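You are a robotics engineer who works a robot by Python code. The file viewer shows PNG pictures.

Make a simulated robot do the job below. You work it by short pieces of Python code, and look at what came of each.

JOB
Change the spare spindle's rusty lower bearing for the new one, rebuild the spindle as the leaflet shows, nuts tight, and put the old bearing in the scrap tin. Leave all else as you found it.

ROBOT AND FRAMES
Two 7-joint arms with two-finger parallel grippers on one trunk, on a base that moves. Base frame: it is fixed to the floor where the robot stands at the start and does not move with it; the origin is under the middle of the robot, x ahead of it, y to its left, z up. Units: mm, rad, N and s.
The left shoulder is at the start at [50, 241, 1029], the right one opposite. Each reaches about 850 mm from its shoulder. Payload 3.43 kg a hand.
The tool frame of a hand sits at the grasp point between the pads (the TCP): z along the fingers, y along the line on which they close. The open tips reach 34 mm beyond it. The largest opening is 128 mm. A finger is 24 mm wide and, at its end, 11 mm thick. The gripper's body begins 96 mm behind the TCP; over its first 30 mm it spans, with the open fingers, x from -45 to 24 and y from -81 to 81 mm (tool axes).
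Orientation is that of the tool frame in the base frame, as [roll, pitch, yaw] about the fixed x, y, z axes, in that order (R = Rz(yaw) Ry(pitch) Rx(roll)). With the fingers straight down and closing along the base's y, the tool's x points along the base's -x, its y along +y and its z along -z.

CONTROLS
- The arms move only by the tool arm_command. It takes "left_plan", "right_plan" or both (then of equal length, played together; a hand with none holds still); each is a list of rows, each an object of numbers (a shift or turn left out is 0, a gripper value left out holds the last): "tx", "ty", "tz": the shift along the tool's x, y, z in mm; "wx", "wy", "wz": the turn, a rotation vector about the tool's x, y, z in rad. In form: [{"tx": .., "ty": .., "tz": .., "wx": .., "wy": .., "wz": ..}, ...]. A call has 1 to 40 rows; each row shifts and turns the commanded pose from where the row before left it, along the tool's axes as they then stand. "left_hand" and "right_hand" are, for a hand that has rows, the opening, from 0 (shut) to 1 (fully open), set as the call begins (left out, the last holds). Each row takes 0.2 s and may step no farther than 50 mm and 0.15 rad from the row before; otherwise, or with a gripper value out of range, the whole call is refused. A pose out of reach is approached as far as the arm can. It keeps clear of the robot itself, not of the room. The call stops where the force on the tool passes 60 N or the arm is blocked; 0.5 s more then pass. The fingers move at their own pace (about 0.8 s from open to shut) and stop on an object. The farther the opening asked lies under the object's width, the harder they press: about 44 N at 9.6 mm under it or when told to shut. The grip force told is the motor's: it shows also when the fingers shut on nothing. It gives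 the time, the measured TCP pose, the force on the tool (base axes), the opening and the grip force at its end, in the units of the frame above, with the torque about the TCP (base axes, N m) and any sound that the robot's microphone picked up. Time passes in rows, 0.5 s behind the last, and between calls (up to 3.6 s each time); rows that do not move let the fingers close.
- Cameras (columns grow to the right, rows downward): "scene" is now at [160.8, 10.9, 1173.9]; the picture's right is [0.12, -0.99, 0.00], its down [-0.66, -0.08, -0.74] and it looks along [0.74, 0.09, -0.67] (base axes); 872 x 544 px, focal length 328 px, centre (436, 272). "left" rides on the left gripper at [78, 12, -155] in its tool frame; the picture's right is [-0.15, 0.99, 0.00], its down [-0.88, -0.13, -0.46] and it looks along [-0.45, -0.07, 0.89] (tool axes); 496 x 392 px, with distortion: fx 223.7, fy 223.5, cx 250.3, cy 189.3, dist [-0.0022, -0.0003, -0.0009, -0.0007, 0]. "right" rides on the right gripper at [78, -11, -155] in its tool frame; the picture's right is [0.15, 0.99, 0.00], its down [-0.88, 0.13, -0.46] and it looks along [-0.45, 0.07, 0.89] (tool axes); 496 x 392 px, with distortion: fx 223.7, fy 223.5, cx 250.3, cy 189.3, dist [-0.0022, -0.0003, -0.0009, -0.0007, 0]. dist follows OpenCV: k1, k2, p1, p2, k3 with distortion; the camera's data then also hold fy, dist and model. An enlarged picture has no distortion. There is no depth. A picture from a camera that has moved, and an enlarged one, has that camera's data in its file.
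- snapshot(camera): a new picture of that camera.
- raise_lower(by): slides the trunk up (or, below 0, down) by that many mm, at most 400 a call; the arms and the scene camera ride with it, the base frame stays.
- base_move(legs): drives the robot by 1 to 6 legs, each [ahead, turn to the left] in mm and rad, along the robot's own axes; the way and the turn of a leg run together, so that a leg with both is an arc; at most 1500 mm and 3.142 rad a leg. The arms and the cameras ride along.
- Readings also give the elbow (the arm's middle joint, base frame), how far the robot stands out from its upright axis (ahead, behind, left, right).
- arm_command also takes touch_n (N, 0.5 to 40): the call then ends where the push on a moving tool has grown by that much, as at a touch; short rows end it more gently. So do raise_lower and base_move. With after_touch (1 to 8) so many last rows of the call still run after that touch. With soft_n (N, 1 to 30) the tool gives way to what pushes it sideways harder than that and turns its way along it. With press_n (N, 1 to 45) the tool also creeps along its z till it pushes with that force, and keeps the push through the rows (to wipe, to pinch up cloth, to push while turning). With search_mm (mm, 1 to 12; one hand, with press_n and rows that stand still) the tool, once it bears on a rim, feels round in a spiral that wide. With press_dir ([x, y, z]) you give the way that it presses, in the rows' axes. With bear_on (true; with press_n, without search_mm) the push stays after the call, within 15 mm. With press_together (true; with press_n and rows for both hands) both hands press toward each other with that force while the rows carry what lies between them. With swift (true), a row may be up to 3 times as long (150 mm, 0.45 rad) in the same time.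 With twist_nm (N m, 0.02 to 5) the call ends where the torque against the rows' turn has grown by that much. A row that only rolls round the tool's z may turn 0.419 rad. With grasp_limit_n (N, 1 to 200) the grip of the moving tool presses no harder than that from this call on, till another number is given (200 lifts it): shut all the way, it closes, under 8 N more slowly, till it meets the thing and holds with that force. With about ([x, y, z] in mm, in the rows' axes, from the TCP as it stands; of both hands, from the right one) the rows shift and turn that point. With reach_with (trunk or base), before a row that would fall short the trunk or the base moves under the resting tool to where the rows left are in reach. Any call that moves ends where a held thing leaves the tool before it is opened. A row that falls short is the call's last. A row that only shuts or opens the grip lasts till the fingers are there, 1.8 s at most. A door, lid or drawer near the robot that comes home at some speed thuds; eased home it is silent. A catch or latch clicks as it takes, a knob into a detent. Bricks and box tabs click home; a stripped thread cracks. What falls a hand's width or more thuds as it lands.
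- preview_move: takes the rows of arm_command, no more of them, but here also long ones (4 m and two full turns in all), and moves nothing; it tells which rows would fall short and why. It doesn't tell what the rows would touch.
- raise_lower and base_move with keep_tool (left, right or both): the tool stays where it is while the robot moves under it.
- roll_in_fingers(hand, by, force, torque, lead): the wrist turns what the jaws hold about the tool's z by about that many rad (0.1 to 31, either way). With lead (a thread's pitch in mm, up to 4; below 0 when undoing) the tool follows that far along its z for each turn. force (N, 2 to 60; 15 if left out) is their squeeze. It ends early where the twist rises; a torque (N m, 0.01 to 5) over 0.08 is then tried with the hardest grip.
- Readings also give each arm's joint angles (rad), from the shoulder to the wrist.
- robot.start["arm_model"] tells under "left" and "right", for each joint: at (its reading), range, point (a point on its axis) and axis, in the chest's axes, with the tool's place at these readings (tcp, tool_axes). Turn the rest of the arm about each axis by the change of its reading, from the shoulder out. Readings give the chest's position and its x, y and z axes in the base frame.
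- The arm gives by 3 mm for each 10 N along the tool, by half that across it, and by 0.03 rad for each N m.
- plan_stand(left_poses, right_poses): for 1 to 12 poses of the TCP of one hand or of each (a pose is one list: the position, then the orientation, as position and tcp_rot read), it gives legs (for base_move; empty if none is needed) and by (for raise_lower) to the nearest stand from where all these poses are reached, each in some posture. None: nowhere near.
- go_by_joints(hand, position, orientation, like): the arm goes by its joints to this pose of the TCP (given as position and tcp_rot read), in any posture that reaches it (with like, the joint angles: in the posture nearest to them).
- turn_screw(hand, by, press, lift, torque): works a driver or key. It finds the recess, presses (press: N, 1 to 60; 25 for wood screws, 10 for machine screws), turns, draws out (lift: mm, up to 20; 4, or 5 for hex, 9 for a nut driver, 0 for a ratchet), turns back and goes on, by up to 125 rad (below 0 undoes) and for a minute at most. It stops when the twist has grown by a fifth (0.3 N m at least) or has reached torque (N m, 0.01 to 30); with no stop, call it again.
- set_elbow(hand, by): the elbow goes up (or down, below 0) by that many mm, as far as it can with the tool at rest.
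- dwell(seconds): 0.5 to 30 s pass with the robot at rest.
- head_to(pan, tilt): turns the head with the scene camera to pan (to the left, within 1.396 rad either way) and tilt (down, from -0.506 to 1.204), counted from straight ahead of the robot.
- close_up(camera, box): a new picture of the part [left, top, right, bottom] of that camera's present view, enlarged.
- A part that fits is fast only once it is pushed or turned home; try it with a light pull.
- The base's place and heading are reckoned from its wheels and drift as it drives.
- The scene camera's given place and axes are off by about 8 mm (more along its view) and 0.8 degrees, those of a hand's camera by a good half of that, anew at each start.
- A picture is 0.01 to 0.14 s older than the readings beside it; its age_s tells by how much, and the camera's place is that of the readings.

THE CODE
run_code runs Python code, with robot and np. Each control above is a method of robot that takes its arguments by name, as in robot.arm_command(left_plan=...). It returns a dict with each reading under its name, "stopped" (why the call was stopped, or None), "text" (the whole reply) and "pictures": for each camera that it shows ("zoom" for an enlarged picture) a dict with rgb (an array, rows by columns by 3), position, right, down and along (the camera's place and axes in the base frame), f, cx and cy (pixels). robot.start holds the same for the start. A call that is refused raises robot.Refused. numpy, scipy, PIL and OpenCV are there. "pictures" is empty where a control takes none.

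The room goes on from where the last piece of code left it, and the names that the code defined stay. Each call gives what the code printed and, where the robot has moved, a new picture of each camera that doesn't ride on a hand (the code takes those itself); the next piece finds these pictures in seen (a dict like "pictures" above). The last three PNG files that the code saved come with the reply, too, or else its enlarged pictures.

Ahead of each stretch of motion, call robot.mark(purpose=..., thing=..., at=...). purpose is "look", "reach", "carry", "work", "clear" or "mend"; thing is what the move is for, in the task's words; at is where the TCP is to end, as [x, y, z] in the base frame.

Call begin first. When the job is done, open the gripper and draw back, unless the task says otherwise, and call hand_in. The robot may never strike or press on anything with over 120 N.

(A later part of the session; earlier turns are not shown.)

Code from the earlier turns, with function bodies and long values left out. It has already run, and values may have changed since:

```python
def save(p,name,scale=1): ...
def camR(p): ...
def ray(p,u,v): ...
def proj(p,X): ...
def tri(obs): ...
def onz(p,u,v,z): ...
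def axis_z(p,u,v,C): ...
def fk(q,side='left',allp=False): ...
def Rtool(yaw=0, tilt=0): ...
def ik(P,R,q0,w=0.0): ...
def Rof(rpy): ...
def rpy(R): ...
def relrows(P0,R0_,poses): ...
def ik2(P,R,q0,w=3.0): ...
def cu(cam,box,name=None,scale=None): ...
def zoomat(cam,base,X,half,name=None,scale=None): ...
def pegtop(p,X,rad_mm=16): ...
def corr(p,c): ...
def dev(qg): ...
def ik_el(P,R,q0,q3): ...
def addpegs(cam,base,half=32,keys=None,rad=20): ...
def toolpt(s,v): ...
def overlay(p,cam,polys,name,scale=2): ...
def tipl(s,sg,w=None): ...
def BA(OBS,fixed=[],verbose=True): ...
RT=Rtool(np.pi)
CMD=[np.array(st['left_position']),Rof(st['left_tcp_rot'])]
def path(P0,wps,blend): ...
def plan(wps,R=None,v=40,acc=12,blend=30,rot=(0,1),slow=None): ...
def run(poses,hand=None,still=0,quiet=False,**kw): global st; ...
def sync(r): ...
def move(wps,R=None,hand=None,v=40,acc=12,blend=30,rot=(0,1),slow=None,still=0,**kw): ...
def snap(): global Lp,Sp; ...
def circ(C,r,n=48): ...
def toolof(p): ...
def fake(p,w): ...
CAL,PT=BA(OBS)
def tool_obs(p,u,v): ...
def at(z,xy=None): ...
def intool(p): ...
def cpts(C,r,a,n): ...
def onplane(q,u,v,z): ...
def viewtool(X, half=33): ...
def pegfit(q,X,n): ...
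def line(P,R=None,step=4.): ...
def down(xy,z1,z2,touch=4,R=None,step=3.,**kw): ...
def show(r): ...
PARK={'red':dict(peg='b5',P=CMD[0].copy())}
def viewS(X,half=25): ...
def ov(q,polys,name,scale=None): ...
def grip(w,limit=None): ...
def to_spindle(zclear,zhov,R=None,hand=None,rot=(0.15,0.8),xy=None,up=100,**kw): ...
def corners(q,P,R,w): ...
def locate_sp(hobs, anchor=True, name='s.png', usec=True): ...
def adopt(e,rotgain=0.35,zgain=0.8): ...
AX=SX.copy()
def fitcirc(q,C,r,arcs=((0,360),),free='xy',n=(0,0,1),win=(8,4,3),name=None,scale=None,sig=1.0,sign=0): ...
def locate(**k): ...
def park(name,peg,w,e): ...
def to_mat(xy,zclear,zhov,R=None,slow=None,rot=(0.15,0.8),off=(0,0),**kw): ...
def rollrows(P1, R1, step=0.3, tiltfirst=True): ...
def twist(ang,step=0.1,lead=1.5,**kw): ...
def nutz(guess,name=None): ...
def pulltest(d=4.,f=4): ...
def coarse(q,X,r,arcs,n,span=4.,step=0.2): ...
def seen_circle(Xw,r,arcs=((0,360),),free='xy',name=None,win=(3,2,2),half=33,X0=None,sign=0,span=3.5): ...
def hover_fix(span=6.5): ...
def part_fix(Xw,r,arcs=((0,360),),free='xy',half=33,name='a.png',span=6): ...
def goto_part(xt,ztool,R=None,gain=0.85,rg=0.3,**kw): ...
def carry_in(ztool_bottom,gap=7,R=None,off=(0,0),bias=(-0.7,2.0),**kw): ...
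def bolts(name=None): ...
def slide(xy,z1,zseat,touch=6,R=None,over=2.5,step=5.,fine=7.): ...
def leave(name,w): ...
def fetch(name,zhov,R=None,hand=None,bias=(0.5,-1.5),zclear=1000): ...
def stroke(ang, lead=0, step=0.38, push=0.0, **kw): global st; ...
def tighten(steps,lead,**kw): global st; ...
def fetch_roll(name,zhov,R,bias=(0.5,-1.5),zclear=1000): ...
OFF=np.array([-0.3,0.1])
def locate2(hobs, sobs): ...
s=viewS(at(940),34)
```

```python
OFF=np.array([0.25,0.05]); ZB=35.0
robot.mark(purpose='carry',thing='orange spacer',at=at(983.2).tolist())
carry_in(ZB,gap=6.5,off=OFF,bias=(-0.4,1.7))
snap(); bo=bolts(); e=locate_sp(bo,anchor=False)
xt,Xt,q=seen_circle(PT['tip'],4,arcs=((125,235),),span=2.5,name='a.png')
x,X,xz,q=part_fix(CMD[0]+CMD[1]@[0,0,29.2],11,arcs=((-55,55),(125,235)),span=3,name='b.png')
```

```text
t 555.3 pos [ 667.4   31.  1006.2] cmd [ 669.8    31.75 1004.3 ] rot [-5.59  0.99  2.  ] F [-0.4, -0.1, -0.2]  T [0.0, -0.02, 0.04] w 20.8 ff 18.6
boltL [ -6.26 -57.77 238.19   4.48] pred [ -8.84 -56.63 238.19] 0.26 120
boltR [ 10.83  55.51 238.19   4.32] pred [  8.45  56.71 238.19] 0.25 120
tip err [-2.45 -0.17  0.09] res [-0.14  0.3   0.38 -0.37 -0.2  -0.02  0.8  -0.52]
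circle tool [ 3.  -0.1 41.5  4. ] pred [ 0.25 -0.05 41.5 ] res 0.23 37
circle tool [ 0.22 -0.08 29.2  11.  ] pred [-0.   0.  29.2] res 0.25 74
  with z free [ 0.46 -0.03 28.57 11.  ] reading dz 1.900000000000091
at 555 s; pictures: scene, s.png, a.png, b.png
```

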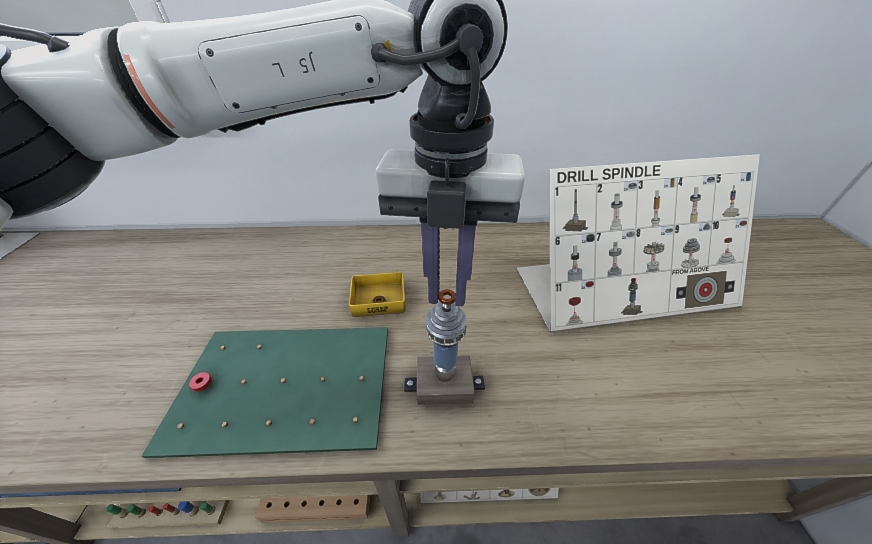

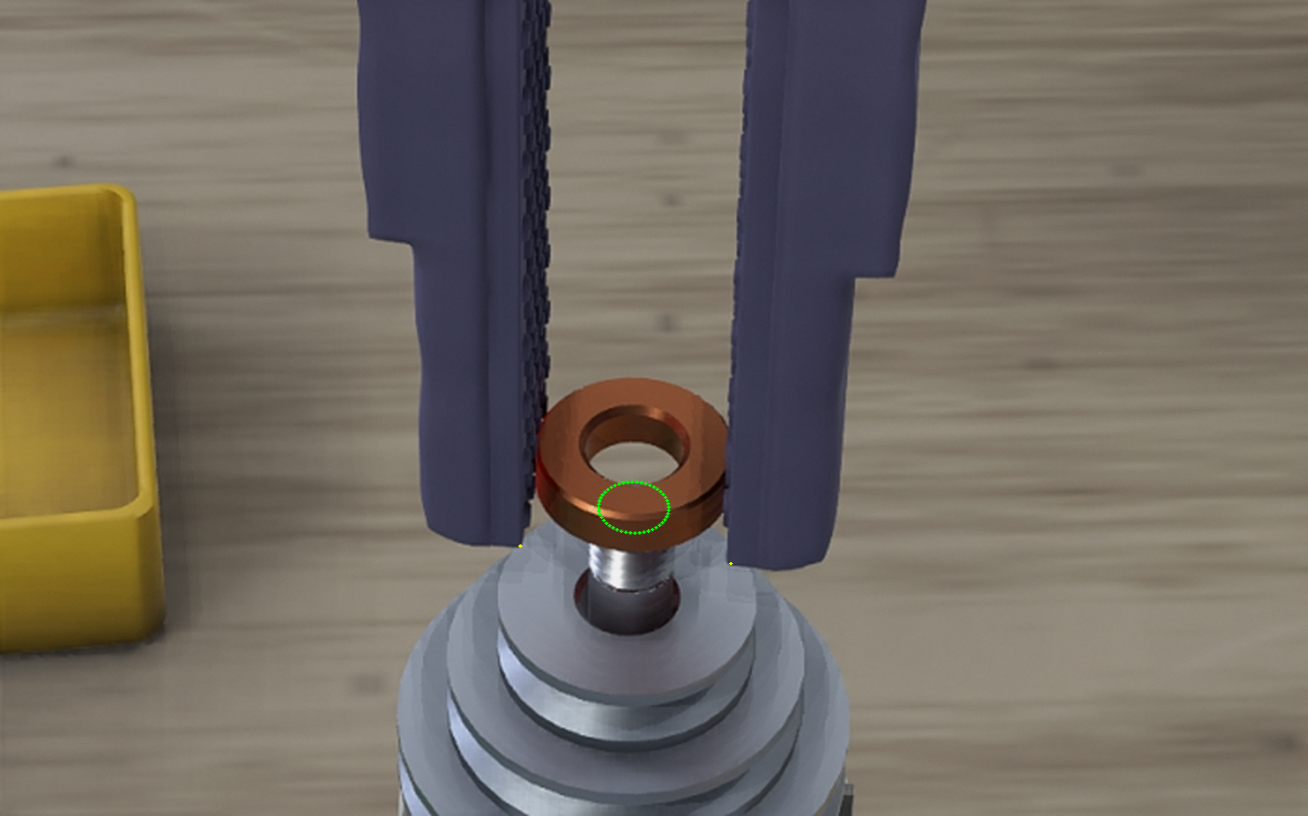

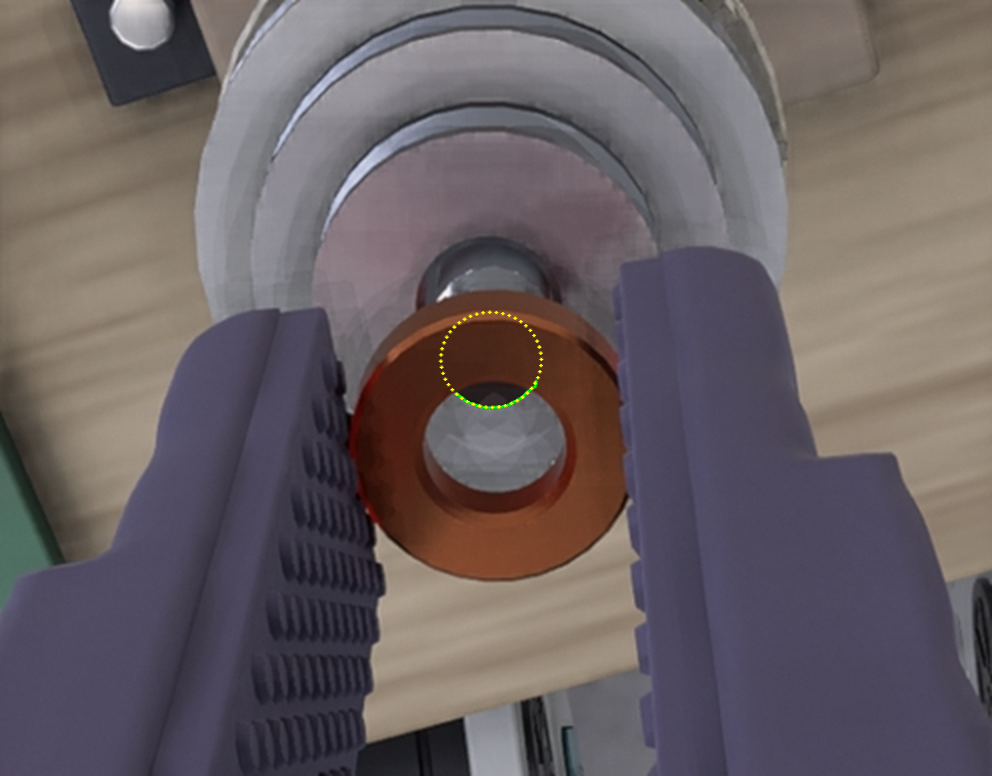

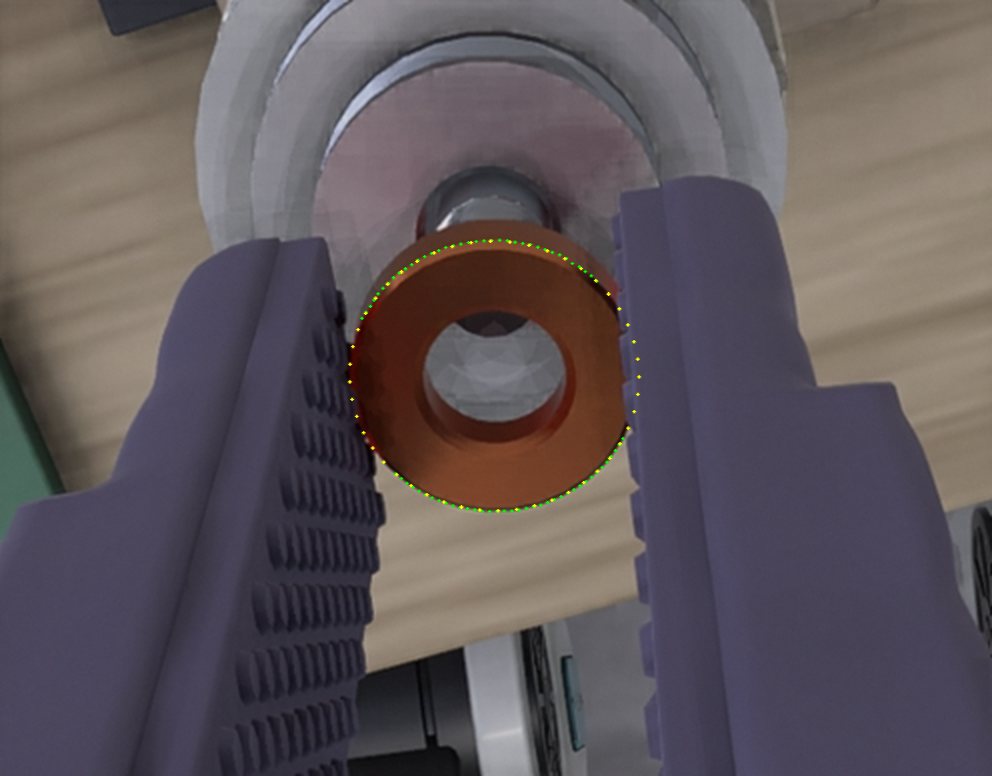

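```python
e=locate_sp(bo+[(PT['tip'],xt[:3])],anchor=False)
adopt(e*0.95,0.3,0.9)
slide(AX-OFF,1001,983.0,touch=5,step=3.)
snap()
s=viewS(at(954),24); ov(s,[circ(at(953.9),11)],'c.png')
print(fitcirc(s,at(953.9),11,arcs=((120,240),),free='yz',win=(7,3,2)))
```

```text
tip err [-2.61 -0.08  0.31] res [ 0.07  0.15  0.2  -0.4  -0.24  0.26 -0.49 -0.1   0.56 -0.38]
t 557.8 pos [671.3  30.6 987. ] cmd [670.2   30.05 987.  ] rot [-3.59  1.    0.  ] F [-3.0, -1.6, -1.1]  T [-0.04, 0.11, -0.01] w 20.8 ff 18.8
    ["stopped in row 10 (left hand): the force on the tool changed by as much as was asked; the commanded pose now lies on the row's line, as far along as the tool got"]
(array([670.45,  30.19, 952.98,  11.  ]), 0.23477677243321288, 40)
at 558 s; pictures: scene, s.png, c.png
```

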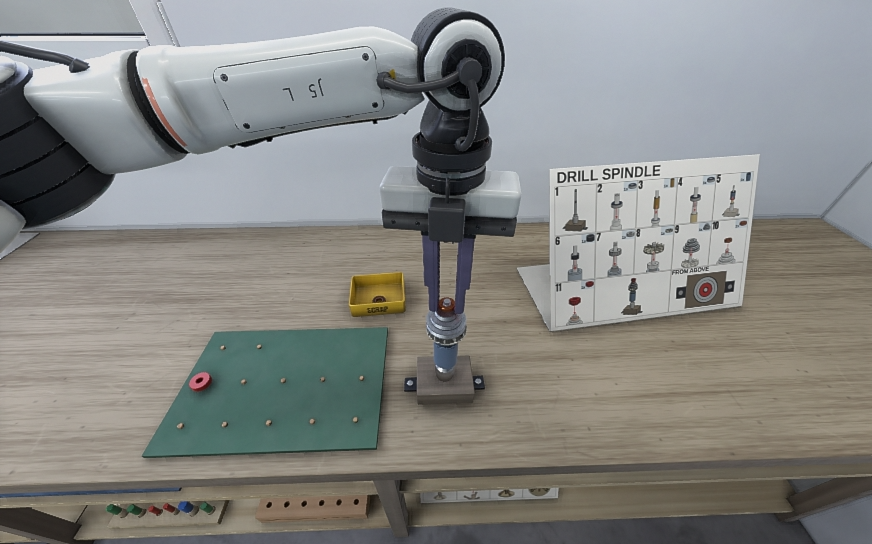

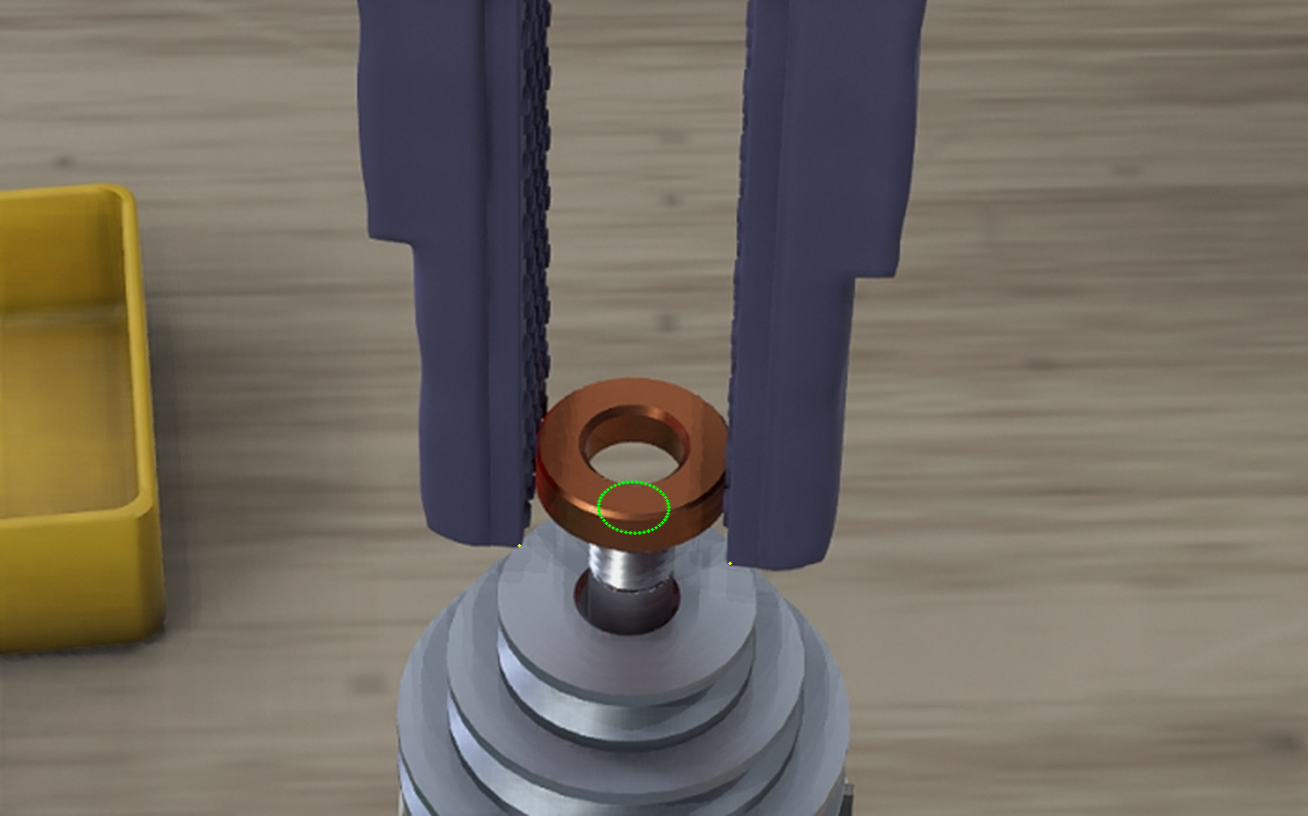

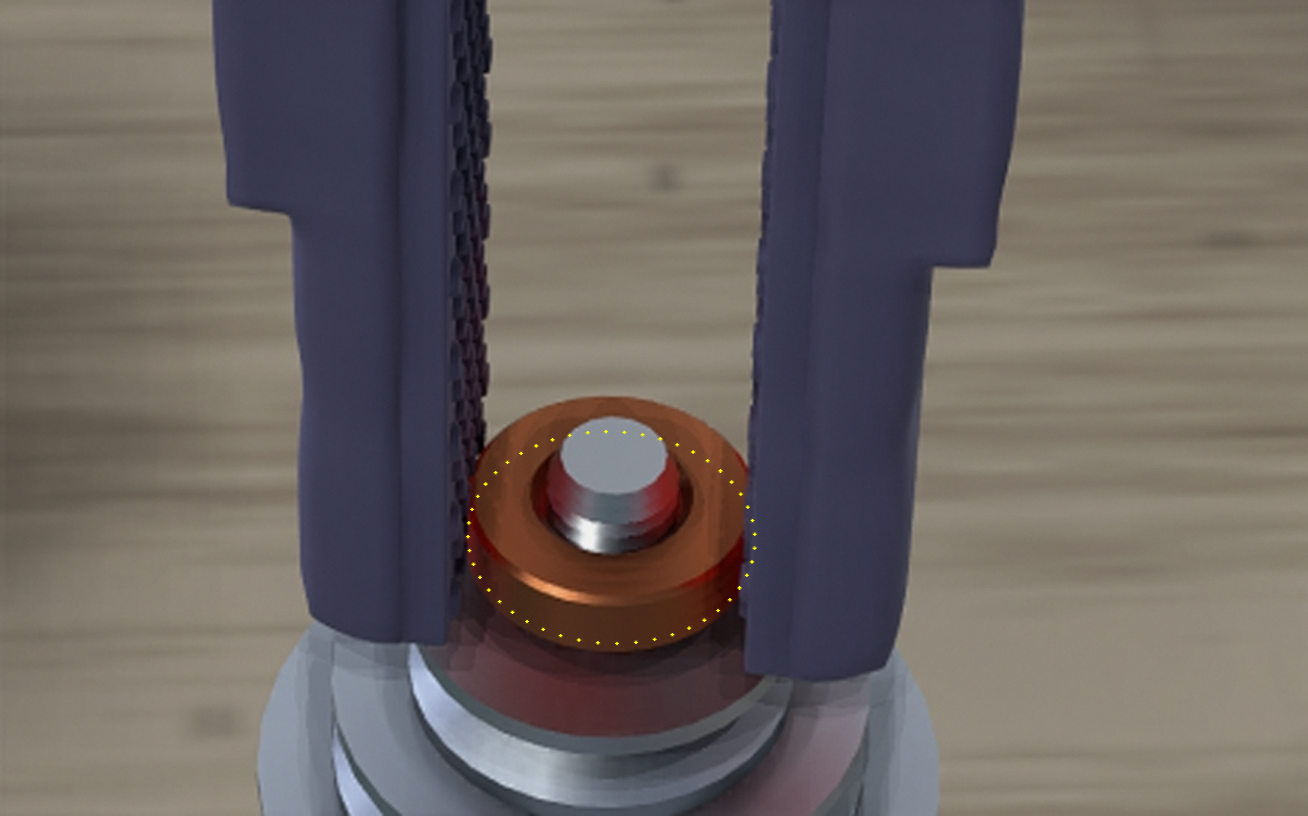

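```python
xy=CMD[0][:2]+np.array([-0.6,-0.3])
down(xy,985.6,980.8,touch=6,step=1.2)
snap()
s=viewS(at(954),24); ov(s,[circ(at(953.9),11)],'c.png')
print(fitcirc(s,at(953.9),11,arcs=((120,240),),free='yz',win=(7,3,2)))
```

```text
t 559.3 pos [669.6  31.3 984.3] cmd [669.6   29.75 980.8 ] rot [-3.59 -2.    1.  ] F [-2.8, -0.2, 3.1]  T [-0.05, 0.02, 0.0] w 20.8 ff 18.6
(array([670.45,  30.61, 954.19,  11.  ]), 0.23187130493027389, 39)
at 559 s; pictures: scene, c.png
```

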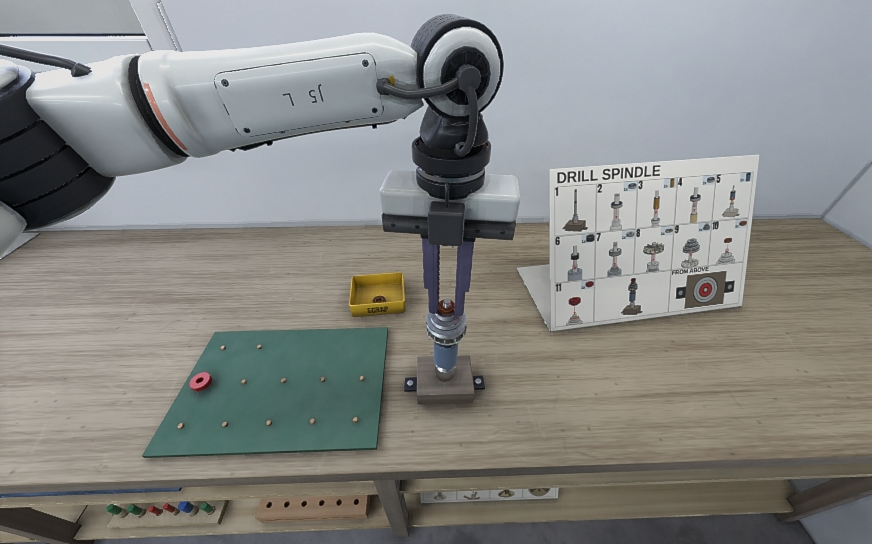

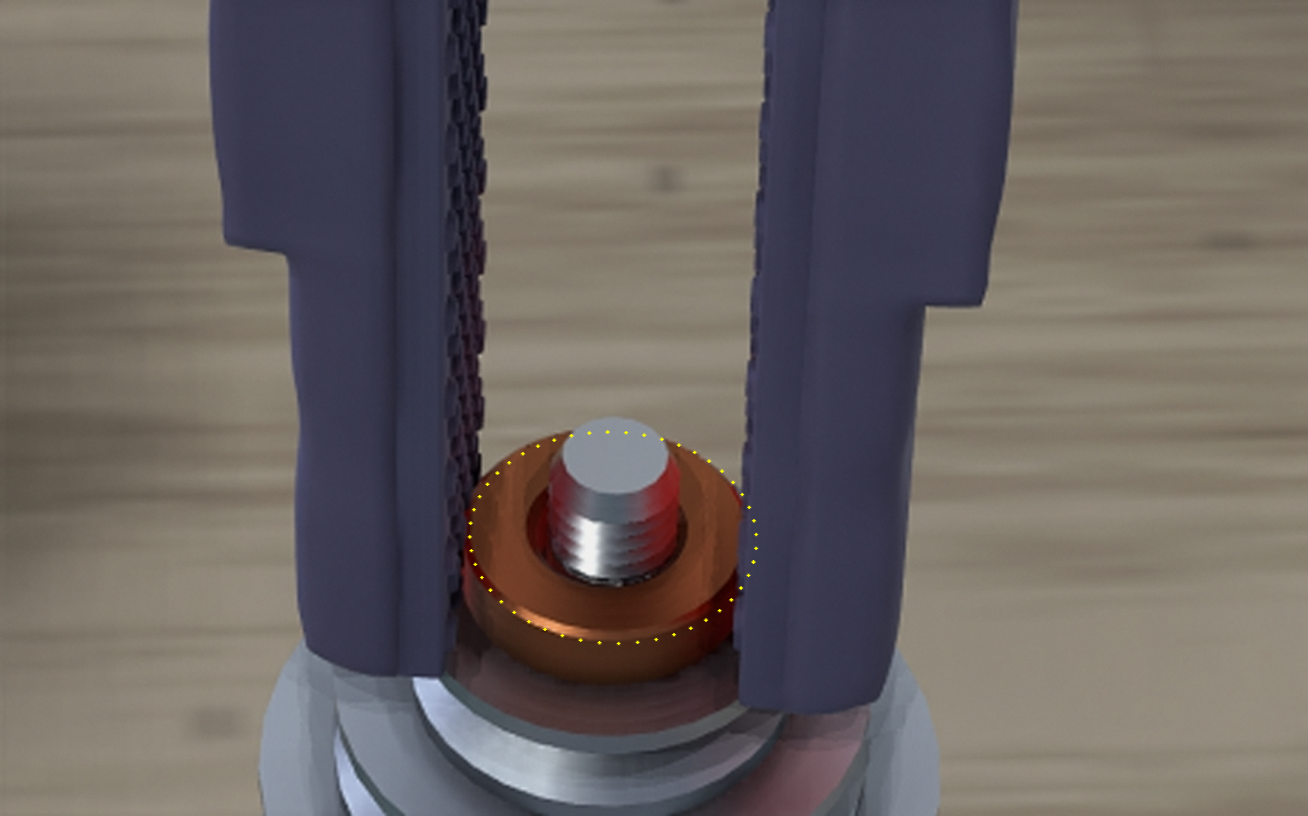

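```python
robot.mark(purpose='clear',thing='orange spacer',at=at(1020).tolist())
run([(CMD[0]+[0,0,0.8],CMD[1]),(CMD[0]+[0,0,1.8],CMD[1])],hand=41,still=1)
P=PARK['red']['P']; robot.mark(purpose='reach',thing='red nut',at=P.tolist())
bias=np.array([0.8,-1.5]); to_mat(P[:2]+bias,1000,825); CMD[0][:2]-=bias
x,X,xz,q=part_fix(at(781.3,P[:2]),14.8,half=42)
s=viewS(at(954),24); ov(s,[circ(at(953.9),11)],'c.png')
print(fitcirc(s,at(953.9),11,arcs=((50,310),),free='yz',win=(7,3,2)))
```

```text
t 560.7 pos [669.7  31.5 983.9] cmd [669.6   29.75 982.6 ] rot [-2.59 -2.    1.  ] F [-0.5, 0.0, -0.1]  T [-0.02, 0.02, 0.0] w 40.8 ff 0.0
t 564.3 pos [620.  427.8 825.6] cmd [618.1 427.2 825. ] rot [-0.59 -1.   -0.  ] F [-0.5, 0.4, -0.2]  T [-0.03, -0.02, -0.02] w 40.8 ff 0.1
circle tool [-1.9   0.92 43.7  14.8 ] pred [ 0.   0.  43.7] res 0.69 101
  with z free [-2.41  0.77 44.94 14.8 ] reading dz 0.6000000000000227
(array([670.45,  30.47, 954.11,  11.  ]), 0.2444542550428869, 83)
at 564 s; pictures: scene, a.png, c.png
```

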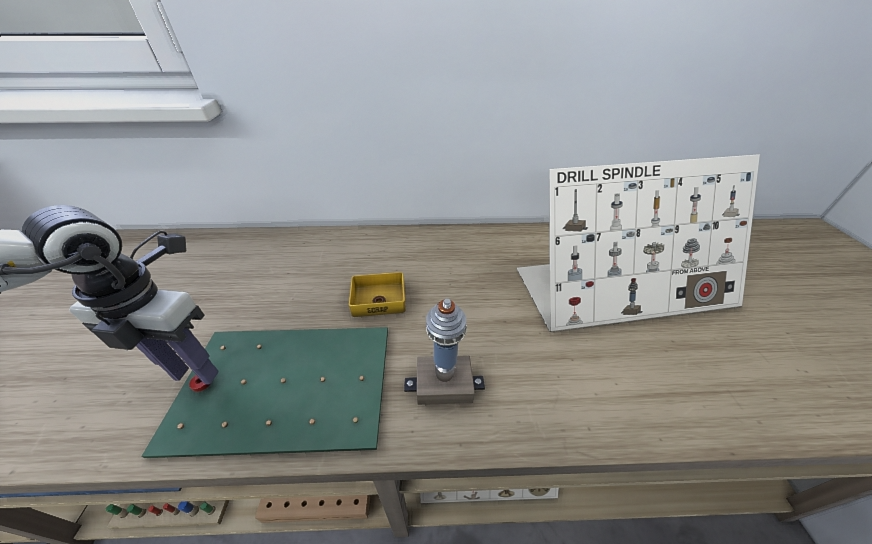

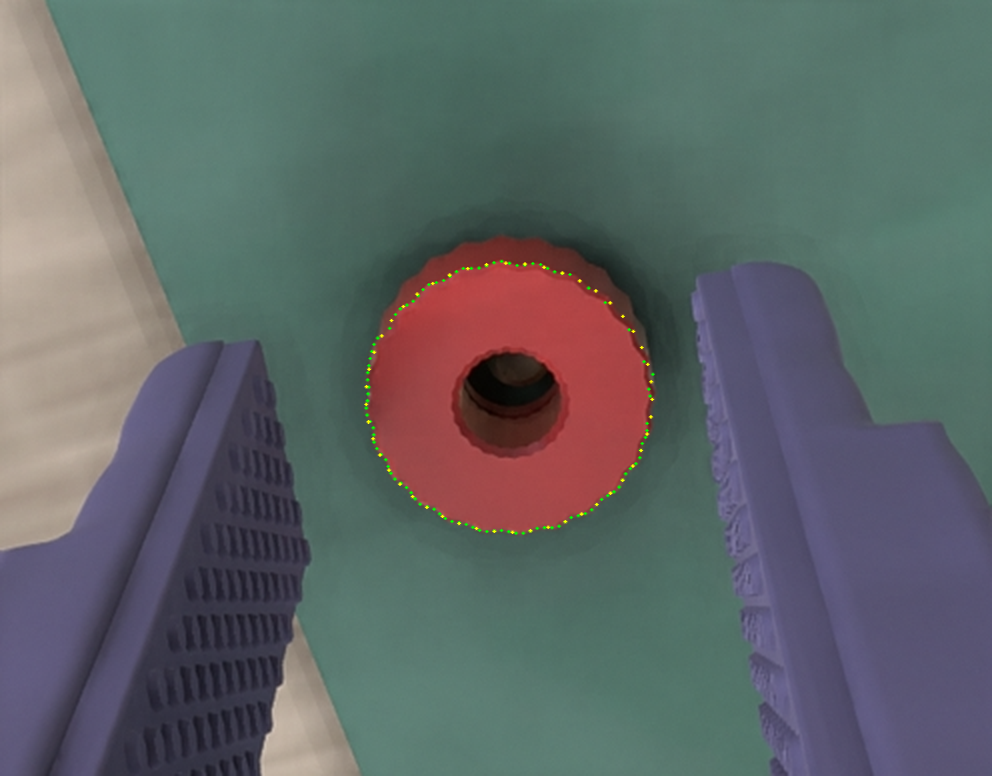

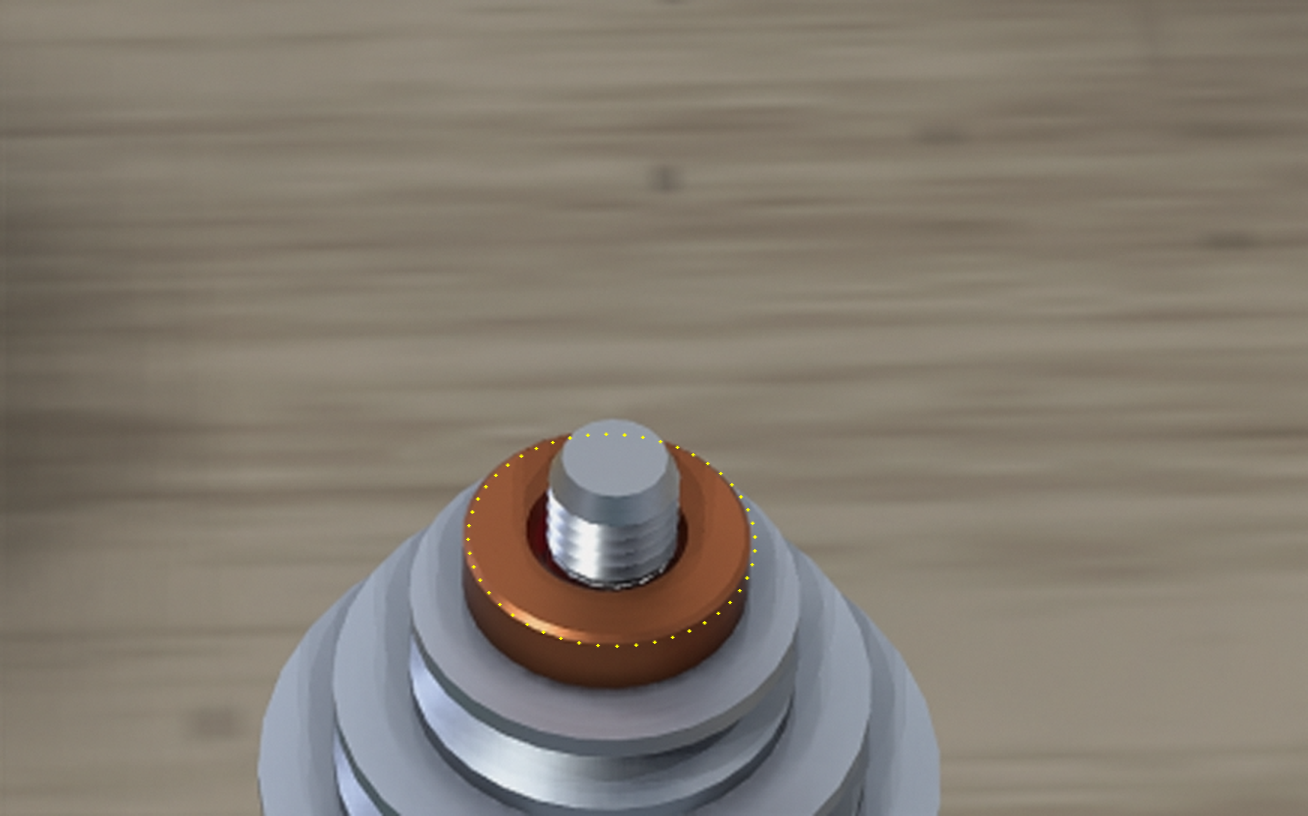

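```python
goto_part([-2.15,0.85,44.3],22.9,gain=0.85)
grip(0,22)
x,X,xz,q=part_fix(CMD[0]+CMD[1]@[0,0,22.9],14.8,arcs=((-55,55),(125,235)),half=42,span=3)
print(fitcirc(q,x,5.8,free='xyr',win=(5,3,2),name='b.png'))
```

```text
t 565.5 pos [617.3 428.4 803.2] cmd [615.48 427.98 803.6 ] rot [-2.59 -1.   -0.  ] F [-0.5, 0.2, -0.2]  T [-0.01, 0.01, 0.03] w 40.8 ff 0.0
t 566.6 pos [617.3 428.4 803.1] cmd [615.48 427.98 803.6 ] rot [-2.59 -1.   -0.  ] F [0.0, 0.6, -0.4] [0.04, -0.37, 0.04] T [-0.02, 0.02, 0.02] w 28.8 ff 20.8
circle tool [ 0.8  -0.19 22.9  14.8 ] pred [-0.  -0.  22.9] res 0.47 64
  with z free [ 1.28 -0.14 21.79 14.8 ] reading dz -0.4995808339542691
(array([ 0.34, -0.17, 22.9 ,  5.9 ]), 0.4201149858681687, 109)
at 567 s; pictures: scene, a.png, b.png
```

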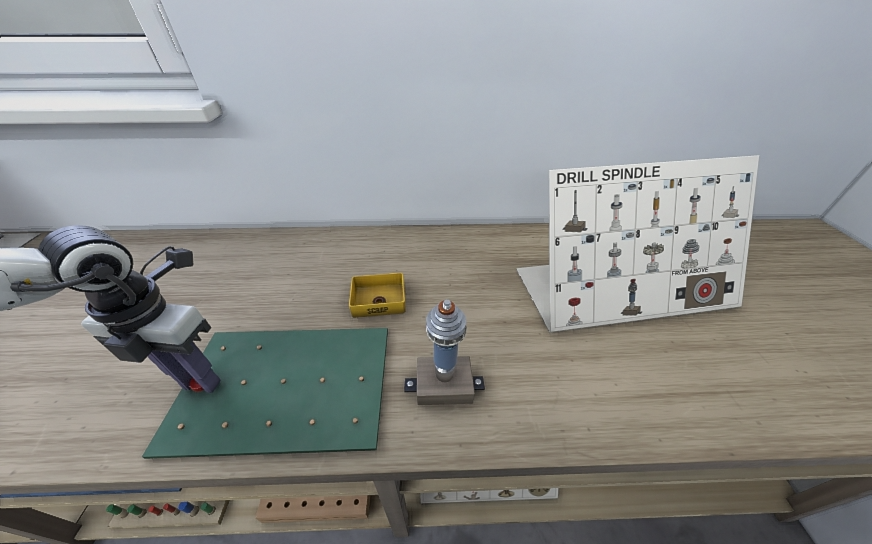

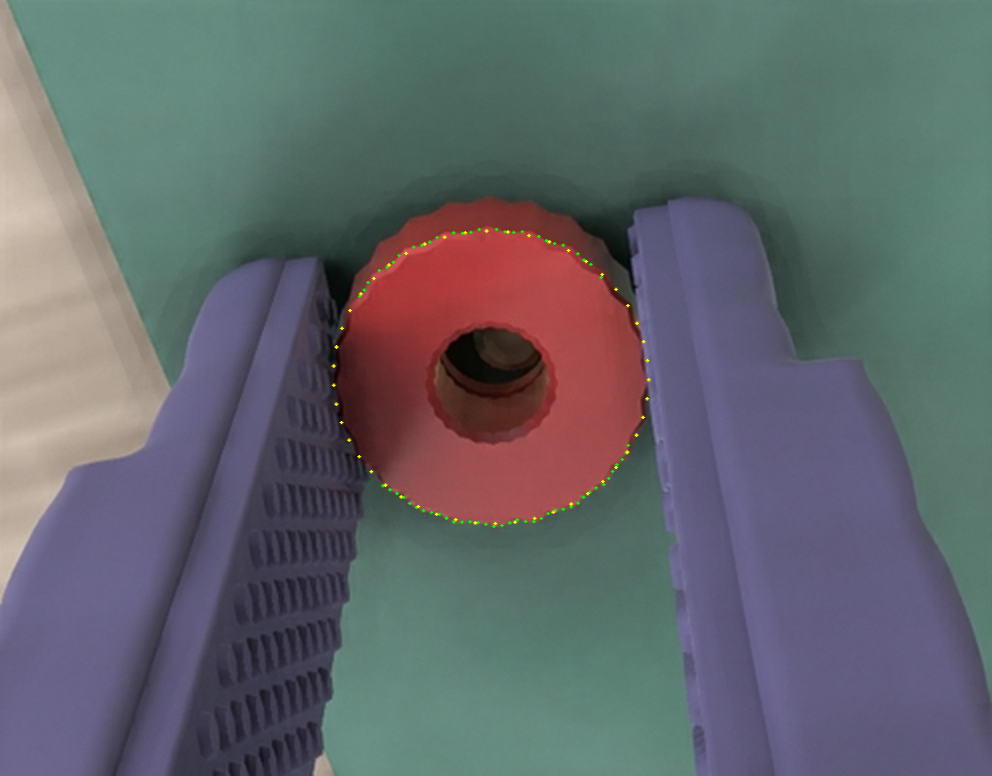

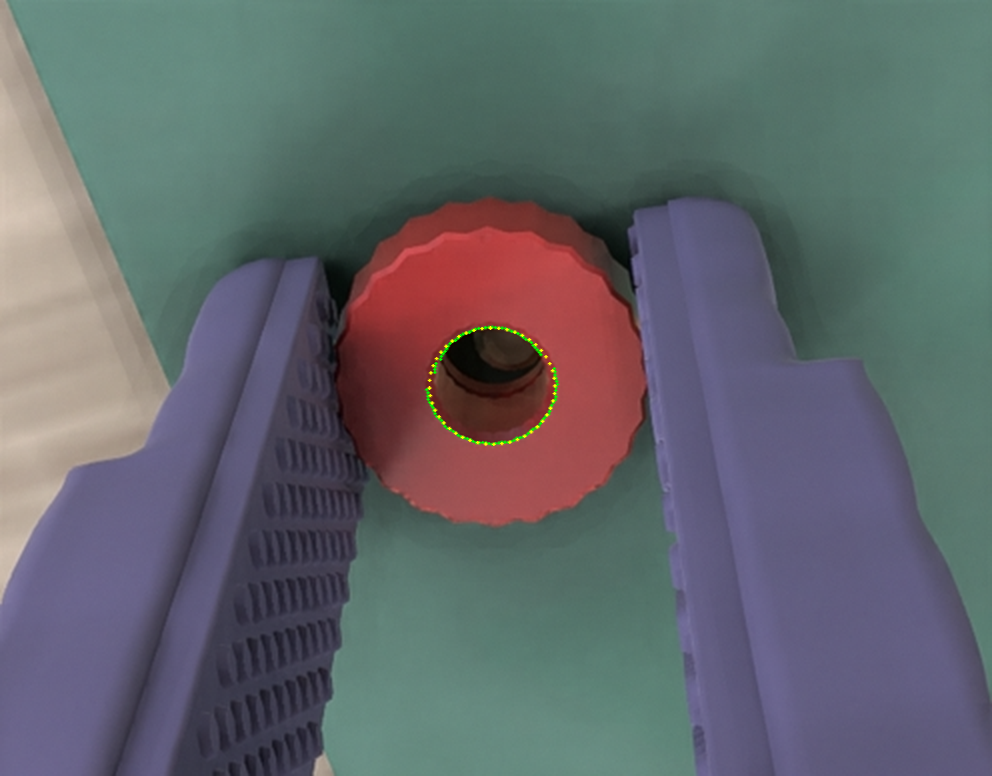

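```python
OFF=np.array([0.75,0.1]); ZB=36.8
robot.mark(purpose='carry',thing='red nut',at=at(997).tolist())
carry_in(ZB,gap=6,off=OFF,bias=(-0.4,1.7))
snap(); bo=bolts(); e=locate_sp(bo,anchor=False)
x,X,xz,q=part_fix(CMD[0]+CMD[1]@[0,0,22.9],14.8,arcs=((-55,55),(125,235)),half=42,span=3,name='b.png')
s=viewS(at(972),26); Ptip=CMD[0]+e
xs=fitcirc(s,at(Ptip[2]-22.9,Ptip[:2]+OFF),14.8,arcs=((-50,50),(130,230)),free='xy',win=(7,3,2),name='c.png'); print(xs,'pred',Ptip[:2]+OFF)
e2=locate2(bo,[(x,s,xs[0][:3])])
```

```text
t 570.2 pos [ 671.    32.3 1005.8] cmd [ 669.3   31.7 1005.6] rot [-2.59 -1.    1.  ] F [-0.5, -0.3, -0.5]  T [-0.04, 0.05, -0.03] w 28.7 ff 20.5
boltL [-11.42 -54.6  239.49   4.49] pred [ -8.34 -56.68 239.49] 0.26 120
boltR [  5.76  58.56 239.49   4.33] pred [  8.95  56.66 239.49] 0.24 120
tip err [2.7  2.06 0.17] res [-0.61  0.13  0.39 -0.28 -0.16 -0.01  0.01 -0.35]
circle tool [ 0.6   0.13 22.9  14.8 ] pred [-0.  -0.  22.9] res 0.61 53
  with z free [-0.67 -0.36 25.88 14.8 ] reading dz 0.20000000000004547
(array([673.95,  32.15, 982.87,  14.8 ]), 0.706876471646416, 59) pred [673.15  32.16]
tip err [3.03 2.21 0.72] tilt mrad [-1.14 -1.12  0.79] res [-0.01  0.01 -0.06 -0.1   0.04  0.19]
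at 570 s; pictures: scene, s.png, b.png, c.png
```

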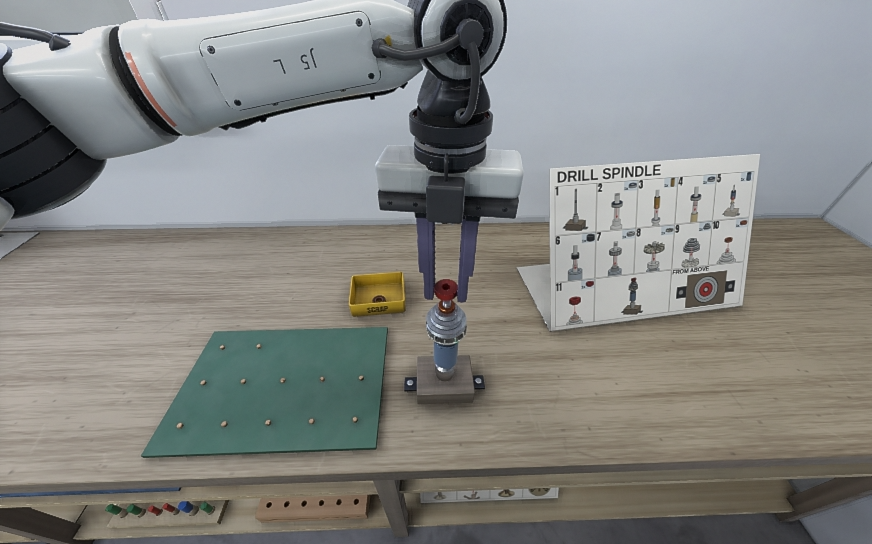

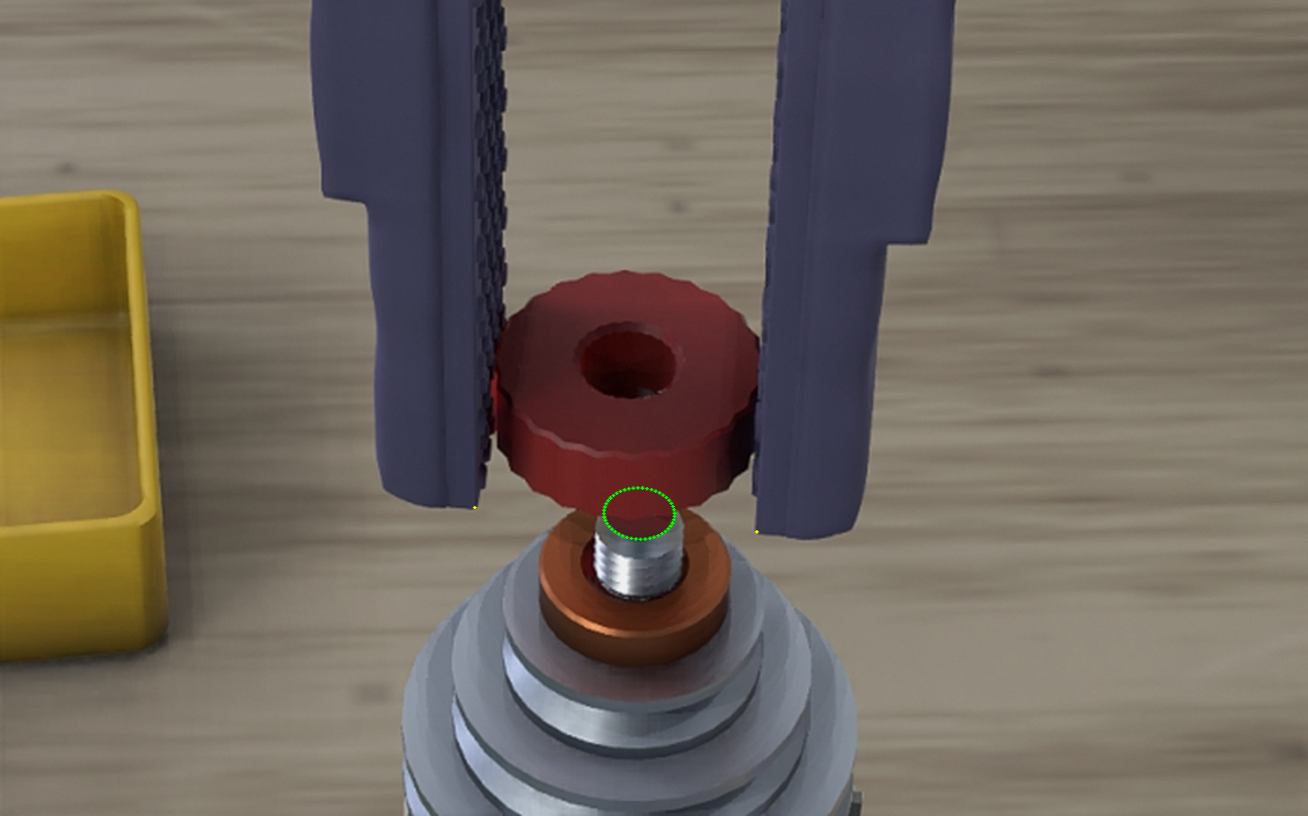

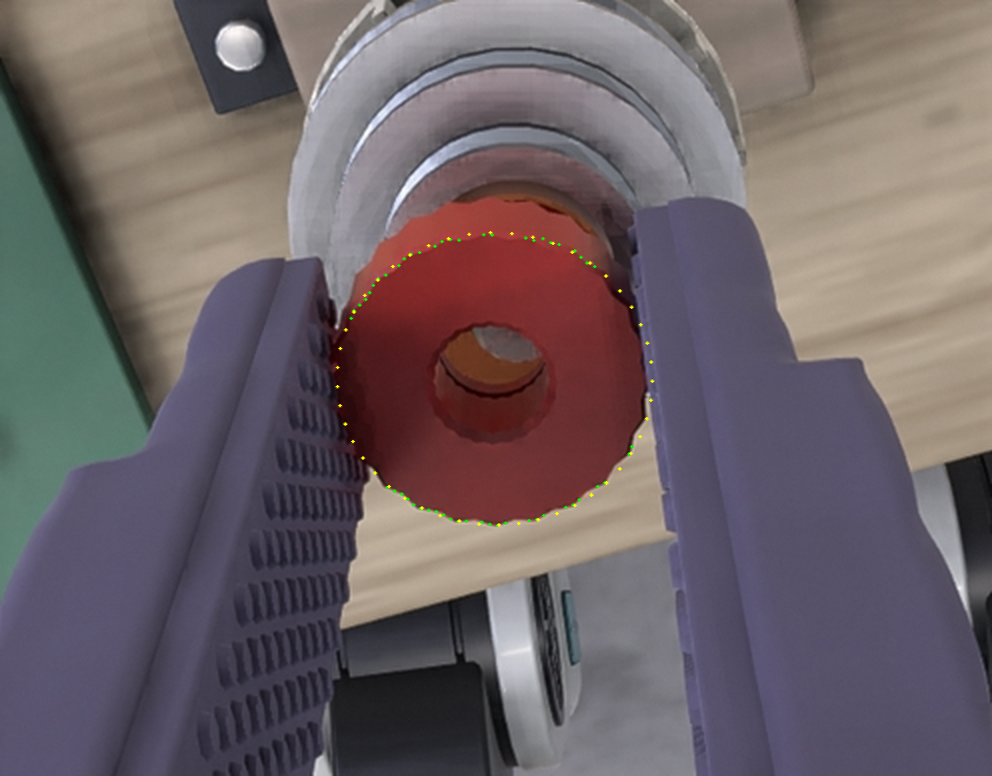

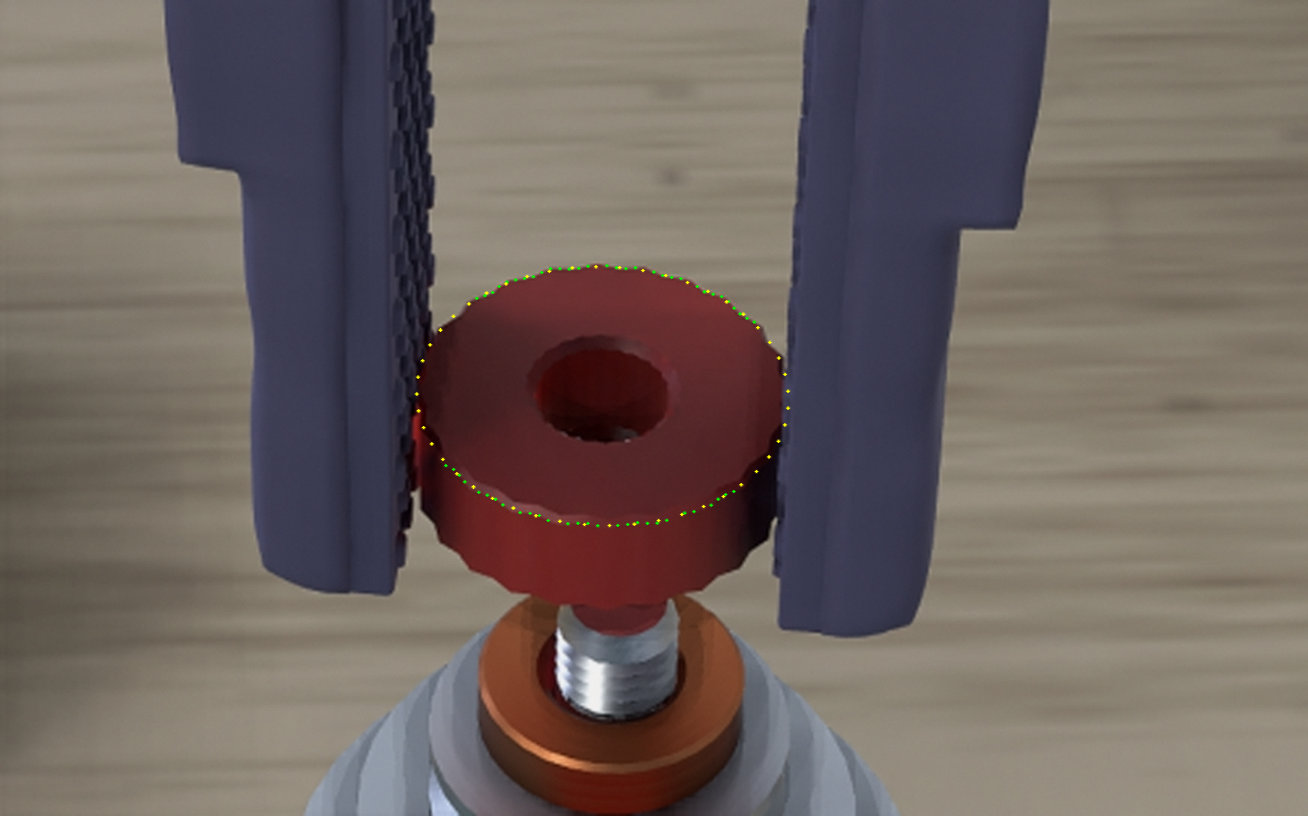

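```python
adopt(np.array([2.6,2.1,0.35])*[0.92,0.95,1],0.3,0.9)
run(line(at(1001.2,AX-OFF),RT,1.6),still=1)
snap(); bo=bolts(); e=locate_sp(bo,anchor=False)
xt,Xt,q=seen_circle(PT['tip'],4,arcs=((135,225),),span=1.5,name='a.png')
s=viewS(at(972),26); Ptip=CMD[0]+e
xs=fitcirc(s,at(Ptip[2]-22.9,Ptip[:2]+OFF),14.8,arcs=((-50,50),(130,230)),free='xy',win=(7,3,2),name='c.png'); print(xs,'pred',Ptip[:2]+OFF)
e2=locate2(bo,[(np.array([0.8,-0.15,22.9]),s,xs[0][:3])])
```

```text
t 571.3 pos [ 667.6   30.5 1001.4] cmd [ 669.7   30.  1001.2] rot [-1.59 -3.   -0.  ] F [-0.5, -0.6, -0.8]  T [-0.02, -0.05, -0.03] w 28.7 ff 20.6
boltL [ -8.27 -56.31 235.09   4.48] pred [ -8.34 -56.68 235.09] 0.26 120
boltR [  8.97  57.07 235.09   4.35] pred [  8.95  56.66 235.09] 0.25 120
tip err [-0.69  0.51 -0.45] res [-0.35  0.18  0.27 -0.28 -0.27  0.02  0.27 -0.48]
circle tool [ 1.73  0.24 38.4   4.  ] pred [ 0.75 -0.1  38.4 ] res 0.21 30
(array([670.53,  30.51, 977.85,  14.8 ]), 0.702224458840063, 60) pred [669.76  30.61]
tip err [-0.43  0.38  0.  ] tilt mrad [ 0.01 -1.9   0.3 ] res [ 0.07  0.05 -0.22 -0.06 -0.24  0.05]
at 571 s; pictures: scene, s.png, a.png, c.png
```

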